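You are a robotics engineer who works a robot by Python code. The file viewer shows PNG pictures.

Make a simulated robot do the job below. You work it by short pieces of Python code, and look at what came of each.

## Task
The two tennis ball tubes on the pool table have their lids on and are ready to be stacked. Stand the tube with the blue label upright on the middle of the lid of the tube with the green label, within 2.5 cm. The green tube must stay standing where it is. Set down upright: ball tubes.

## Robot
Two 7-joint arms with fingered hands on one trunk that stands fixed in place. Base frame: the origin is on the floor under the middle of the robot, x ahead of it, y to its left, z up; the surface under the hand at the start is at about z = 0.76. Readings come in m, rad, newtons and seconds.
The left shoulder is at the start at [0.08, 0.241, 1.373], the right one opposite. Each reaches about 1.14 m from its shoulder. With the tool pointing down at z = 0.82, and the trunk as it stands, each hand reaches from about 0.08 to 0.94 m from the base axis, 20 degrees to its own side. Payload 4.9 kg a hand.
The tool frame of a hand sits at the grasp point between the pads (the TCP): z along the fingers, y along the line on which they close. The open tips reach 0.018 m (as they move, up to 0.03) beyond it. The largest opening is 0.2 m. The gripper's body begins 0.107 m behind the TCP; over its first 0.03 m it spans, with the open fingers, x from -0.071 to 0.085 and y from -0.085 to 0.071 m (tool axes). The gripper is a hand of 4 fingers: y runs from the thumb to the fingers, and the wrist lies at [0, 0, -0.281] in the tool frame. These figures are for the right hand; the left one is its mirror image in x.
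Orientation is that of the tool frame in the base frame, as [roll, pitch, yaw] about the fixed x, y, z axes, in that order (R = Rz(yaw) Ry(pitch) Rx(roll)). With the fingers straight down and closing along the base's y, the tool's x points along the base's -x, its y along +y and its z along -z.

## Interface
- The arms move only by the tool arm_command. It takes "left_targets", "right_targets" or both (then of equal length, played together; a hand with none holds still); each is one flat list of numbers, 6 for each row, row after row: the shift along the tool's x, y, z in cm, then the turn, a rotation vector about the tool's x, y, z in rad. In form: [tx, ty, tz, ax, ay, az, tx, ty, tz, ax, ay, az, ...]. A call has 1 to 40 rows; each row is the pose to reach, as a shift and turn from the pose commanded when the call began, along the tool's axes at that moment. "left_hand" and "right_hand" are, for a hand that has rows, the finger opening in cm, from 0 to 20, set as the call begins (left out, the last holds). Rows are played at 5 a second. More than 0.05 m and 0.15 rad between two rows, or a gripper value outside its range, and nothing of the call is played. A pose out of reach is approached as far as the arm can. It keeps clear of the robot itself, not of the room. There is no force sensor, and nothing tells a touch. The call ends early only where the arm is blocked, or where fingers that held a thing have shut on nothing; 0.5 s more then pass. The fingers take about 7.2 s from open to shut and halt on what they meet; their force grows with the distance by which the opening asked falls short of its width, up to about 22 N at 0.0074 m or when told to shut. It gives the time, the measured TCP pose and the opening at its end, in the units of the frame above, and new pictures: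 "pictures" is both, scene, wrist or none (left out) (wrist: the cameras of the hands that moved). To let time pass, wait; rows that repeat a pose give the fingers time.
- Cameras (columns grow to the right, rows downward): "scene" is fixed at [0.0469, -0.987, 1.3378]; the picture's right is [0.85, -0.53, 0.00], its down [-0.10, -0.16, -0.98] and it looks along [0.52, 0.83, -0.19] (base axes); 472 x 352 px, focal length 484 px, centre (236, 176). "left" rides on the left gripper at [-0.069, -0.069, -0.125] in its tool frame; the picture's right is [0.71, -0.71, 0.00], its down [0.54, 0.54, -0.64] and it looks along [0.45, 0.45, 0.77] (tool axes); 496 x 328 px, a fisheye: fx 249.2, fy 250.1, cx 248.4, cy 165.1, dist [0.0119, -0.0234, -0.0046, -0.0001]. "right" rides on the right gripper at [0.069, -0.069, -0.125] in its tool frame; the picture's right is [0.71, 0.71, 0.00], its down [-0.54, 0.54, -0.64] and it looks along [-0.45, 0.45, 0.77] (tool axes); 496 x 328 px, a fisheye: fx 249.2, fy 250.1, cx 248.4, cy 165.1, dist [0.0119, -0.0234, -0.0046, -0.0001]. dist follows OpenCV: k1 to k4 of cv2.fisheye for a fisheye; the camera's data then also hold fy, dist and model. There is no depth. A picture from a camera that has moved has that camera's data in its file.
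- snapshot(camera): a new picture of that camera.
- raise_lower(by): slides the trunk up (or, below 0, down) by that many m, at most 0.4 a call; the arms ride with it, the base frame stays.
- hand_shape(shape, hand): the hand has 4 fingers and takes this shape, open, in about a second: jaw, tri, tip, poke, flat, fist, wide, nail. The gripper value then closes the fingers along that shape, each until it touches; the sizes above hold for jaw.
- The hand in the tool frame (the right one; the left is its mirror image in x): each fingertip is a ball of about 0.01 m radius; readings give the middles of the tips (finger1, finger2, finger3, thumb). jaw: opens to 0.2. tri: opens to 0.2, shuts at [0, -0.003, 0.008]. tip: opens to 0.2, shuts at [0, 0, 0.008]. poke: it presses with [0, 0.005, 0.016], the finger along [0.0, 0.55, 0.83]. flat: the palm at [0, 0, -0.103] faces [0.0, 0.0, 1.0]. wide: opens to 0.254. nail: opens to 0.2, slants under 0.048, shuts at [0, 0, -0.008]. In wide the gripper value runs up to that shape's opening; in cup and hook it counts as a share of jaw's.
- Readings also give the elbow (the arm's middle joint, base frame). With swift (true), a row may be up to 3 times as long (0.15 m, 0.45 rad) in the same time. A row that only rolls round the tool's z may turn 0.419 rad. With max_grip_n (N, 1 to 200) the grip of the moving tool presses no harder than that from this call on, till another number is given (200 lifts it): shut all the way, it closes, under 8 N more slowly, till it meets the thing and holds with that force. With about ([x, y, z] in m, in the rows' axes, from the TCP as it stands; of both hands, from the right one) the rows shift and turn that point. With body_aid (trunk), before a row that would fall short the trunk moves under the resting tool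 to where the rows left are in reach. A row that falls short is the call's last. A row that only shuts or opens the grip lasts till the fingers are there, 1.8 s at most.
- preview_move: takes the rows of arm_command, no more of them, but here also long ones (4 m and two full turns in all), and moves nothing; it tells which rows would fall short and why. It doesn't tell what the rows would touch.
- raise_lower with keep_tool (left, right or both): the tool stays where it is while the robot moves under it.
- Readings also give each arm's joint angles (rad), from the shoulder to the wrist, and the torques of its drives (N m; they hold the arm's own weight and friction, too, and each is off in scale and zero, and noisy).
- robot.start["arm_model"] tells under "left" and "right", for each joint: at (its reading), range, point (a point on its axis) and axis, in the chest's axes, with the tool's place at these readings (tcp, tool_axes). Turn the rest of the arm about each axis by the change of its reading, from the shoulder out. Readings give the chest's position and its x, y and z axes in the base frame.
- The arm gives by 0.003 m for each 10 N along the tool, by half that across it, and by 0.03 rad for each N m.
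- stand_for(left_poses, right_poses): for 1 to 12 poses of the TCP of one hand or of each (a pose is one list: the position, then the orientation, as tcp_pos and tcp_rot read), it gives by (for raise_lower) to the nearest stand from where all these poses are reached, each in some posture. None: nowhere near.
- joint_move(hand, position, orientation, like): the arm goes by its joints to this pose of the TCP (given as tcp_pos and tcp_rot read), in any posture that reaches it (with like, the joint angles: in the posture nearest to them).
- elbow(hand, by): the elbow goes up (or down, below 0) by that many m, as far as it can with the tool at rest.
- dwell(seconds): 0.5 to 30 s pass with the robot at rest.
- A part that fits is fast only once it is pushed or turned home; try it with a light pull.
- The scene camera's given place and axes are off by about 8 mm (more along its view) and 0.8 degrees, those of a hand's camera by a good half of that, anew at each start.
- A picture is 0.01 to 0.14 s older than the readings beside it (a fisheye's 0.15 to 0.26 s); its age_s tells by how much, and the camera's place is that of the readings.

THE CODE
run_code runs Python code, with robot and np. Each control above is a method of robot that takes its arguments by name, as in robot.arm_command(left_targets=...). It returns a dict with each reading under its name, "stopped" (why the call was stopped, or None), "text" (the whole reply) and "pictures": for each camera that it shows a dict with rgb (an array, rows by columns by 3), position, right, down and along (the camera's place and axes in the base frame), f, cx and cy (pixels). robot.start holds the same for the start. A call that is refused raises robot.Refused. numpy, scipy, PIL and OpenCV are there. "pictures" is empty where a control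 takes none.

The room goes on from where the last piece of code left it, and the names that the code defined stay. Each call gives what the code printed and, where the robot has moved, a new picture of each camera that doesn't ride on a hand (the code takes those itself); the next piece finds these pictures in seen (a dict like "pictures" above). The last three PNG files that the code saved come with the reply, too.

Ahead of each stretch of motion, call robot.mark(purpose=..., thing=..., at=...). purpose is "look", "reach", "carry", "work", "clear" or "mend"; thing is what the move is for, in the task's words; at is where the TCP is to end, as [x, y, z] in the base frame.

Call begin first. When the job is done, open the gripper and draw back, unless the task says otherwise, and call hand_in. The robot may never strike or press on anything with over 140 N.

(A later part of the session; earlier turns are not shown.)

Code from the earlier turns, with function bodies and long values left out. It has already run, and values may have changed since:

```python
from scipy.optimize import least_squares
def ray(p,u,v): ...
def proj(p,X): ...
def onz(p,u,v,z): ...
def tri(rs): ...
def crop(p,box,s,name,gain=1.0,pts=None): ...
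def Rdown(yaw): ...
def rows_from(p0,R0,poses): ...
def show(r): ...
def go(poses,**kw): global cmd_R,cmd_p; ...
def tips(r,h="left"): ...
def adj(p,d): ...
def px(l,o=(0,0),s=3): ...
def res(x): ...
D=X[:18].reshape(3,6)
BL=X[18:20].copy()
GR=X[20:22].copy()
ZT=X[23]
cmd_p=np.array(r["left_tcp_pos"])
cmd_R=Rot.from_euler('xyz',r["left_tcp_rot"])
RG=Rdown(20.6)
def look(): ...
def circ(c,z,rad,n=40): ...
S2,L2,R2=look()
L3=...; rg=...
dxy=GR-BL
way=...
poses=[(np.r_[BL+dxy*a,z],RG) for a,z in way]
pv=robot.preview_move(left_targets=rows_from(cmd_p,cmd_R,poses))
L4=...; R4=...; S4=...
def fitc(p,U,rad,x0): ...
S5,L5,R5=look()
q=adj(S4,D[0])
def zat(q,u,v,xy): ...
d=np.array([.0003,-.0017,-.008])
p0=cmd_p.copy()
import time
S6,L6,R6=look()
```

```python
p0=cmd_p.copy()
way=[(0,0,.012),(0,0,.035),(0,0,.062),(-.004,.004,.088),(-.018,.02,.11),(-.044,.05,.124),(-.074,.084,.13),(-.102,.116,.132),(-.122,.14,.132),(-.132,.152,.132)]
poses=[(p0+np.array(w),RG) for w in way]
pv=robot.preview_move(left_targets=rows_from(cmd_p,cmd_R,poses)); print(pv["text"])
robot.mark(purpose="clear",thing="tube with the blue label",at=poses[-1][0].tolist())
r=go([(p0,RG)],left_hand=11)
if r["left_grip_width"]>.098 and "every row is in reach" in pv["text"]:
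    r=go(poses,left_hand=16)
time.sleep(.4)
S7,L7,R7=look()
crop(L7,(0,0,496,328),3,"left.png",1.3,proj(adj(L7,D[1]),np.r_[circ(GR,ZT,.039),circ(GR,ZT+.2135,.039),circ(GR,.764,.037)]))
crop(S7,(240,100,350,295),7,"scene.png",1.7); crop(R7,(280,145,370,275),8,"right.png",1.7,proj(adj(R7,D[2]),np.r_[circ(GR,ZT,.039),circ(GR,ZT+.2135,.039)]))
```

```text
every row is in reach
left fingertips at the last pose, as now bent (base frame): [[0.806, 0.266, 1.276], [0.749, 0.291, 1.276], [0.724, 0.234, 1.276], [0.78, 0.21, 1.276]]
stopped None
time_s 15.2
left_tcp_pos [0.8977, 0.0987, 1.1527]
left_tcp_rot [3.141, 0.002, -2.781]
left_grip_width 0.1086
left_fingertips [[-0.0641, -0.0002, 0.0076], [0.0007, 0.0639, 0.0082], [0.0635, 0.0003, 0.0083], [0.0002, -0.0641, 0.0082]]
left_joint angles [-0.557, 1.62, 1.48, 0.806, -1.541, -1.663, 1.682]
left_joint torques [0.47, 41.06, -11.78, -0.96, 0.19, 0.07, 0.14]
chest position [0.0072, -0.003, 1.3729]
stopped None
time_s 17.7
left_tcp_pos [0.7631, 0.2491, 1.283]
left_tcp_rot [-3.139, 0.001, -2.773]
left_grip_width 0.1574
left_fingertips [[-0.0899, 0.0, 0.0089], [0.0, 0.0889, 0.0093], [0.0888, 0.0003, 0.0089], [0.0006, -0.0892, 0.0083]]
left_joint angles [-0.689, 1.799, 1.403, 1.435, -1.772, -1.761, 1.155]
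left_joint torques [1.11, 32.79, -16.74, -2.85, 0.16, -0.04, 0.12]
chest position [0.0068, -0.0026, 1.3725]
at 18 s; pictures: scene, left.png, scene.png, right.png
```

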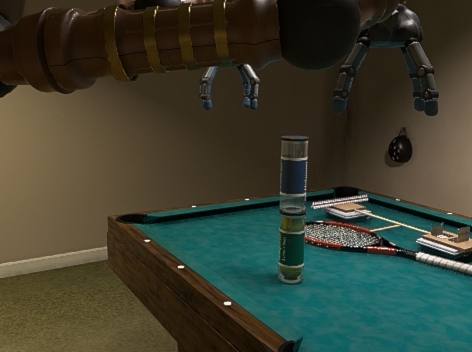

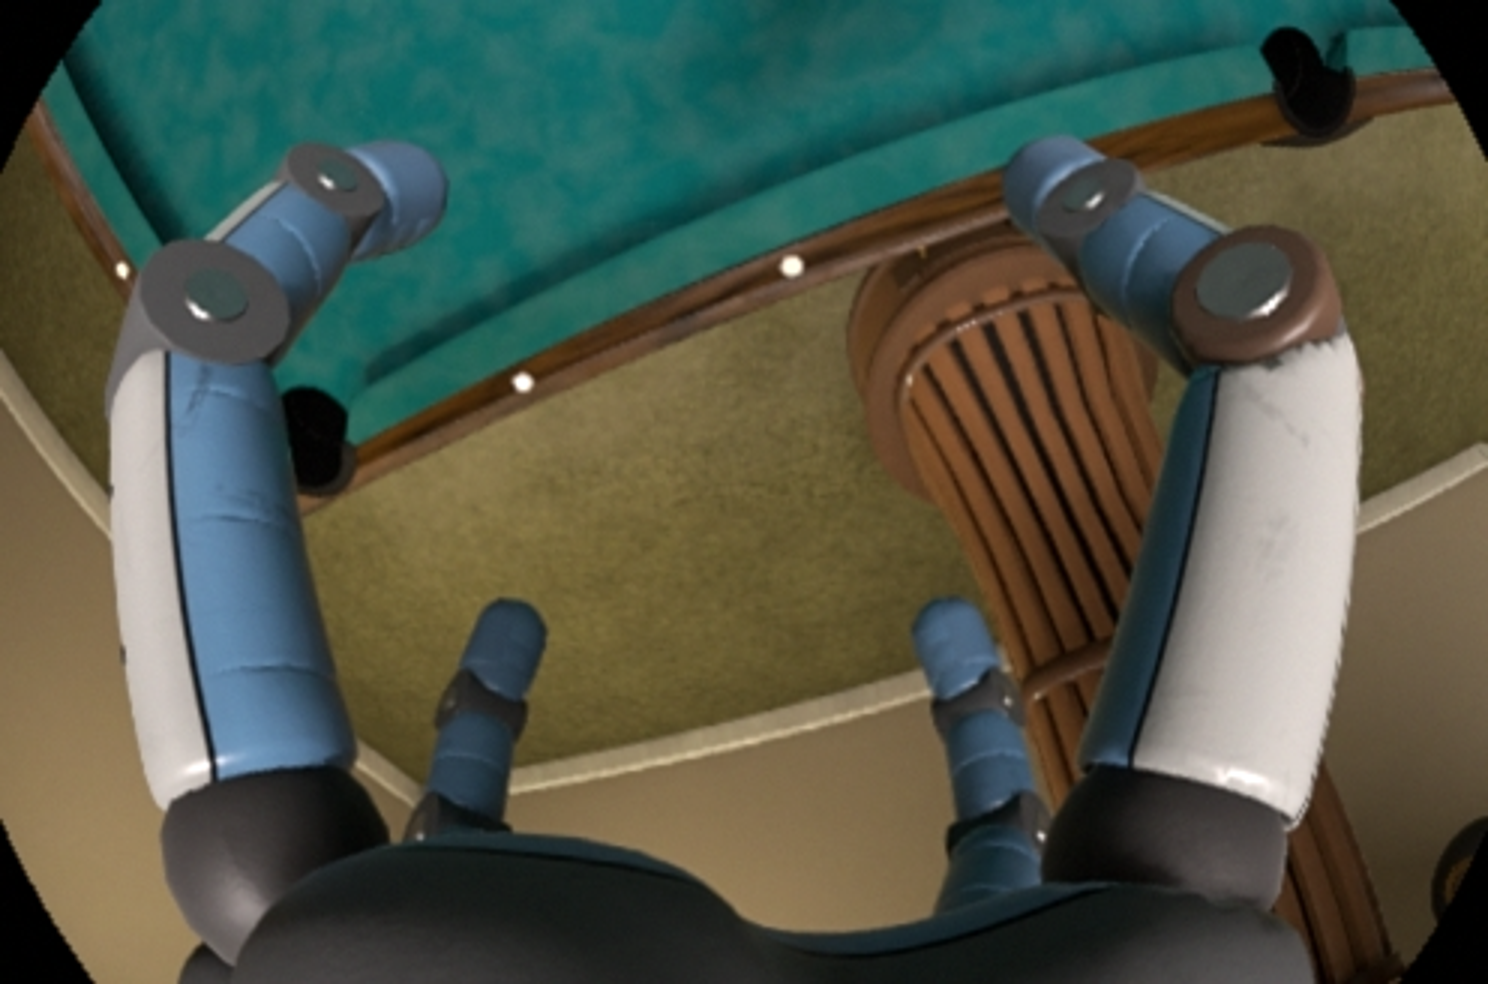

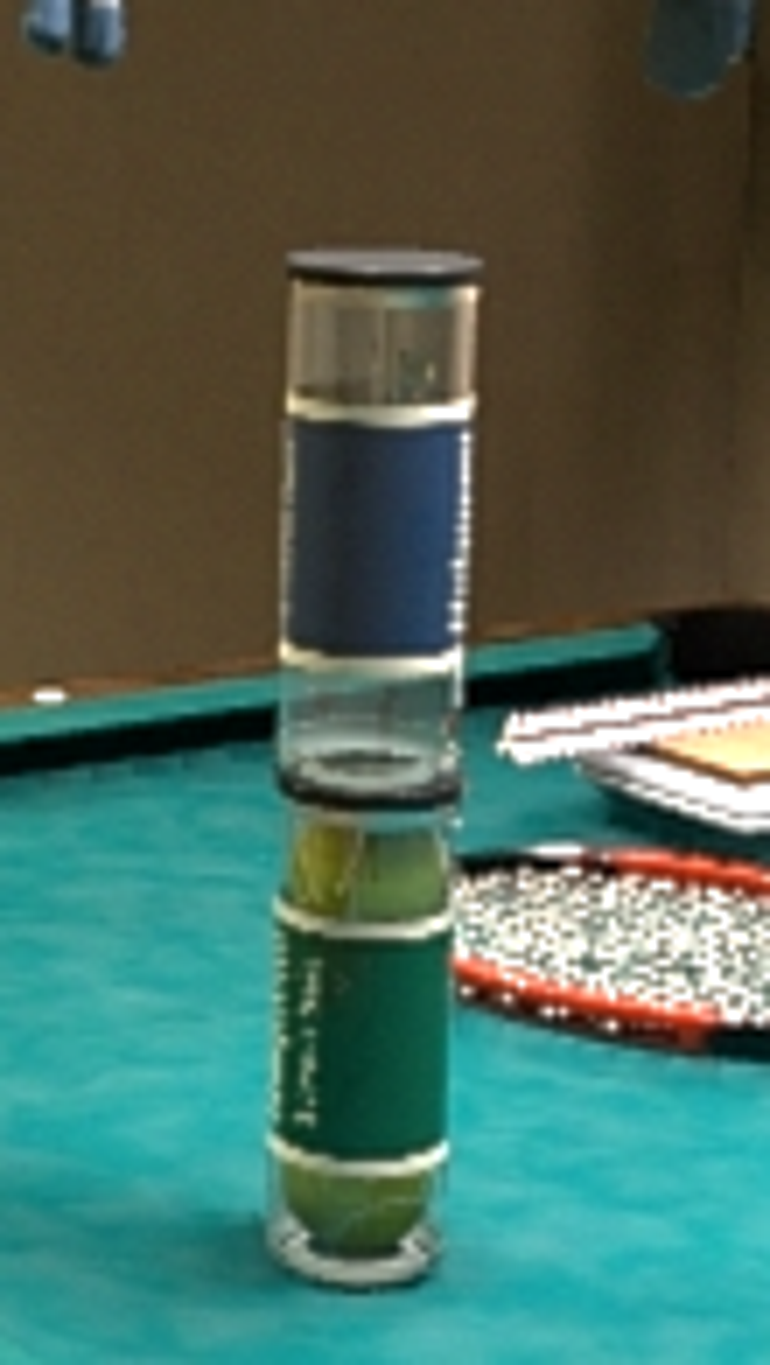

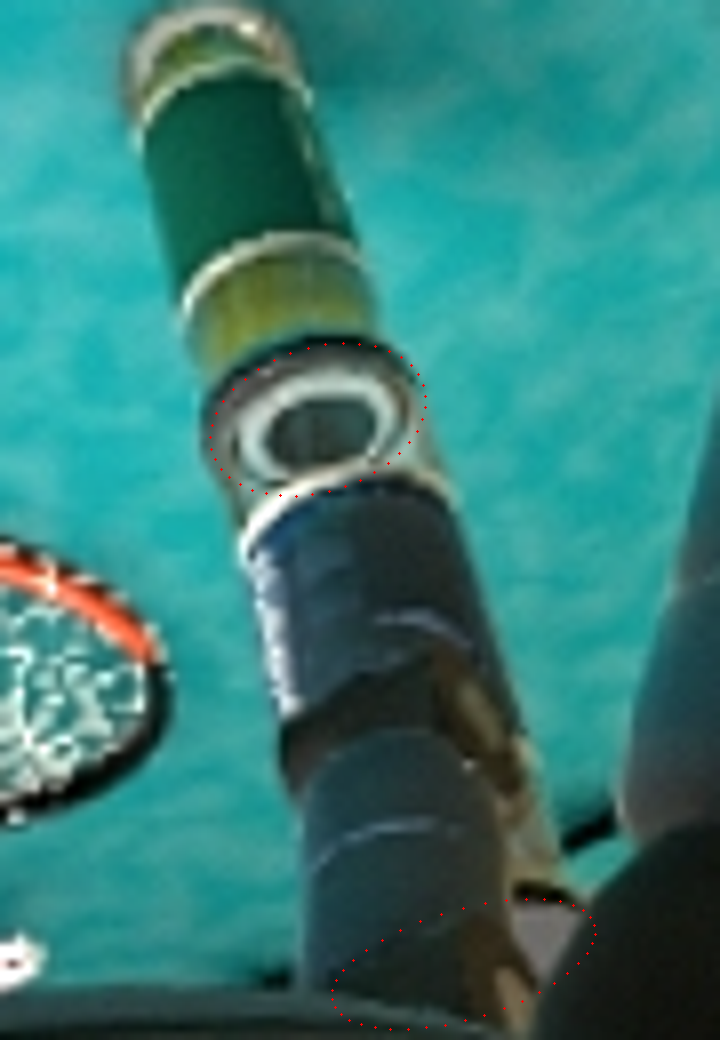

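Request:
hand_in()

```text
Handed in.
```

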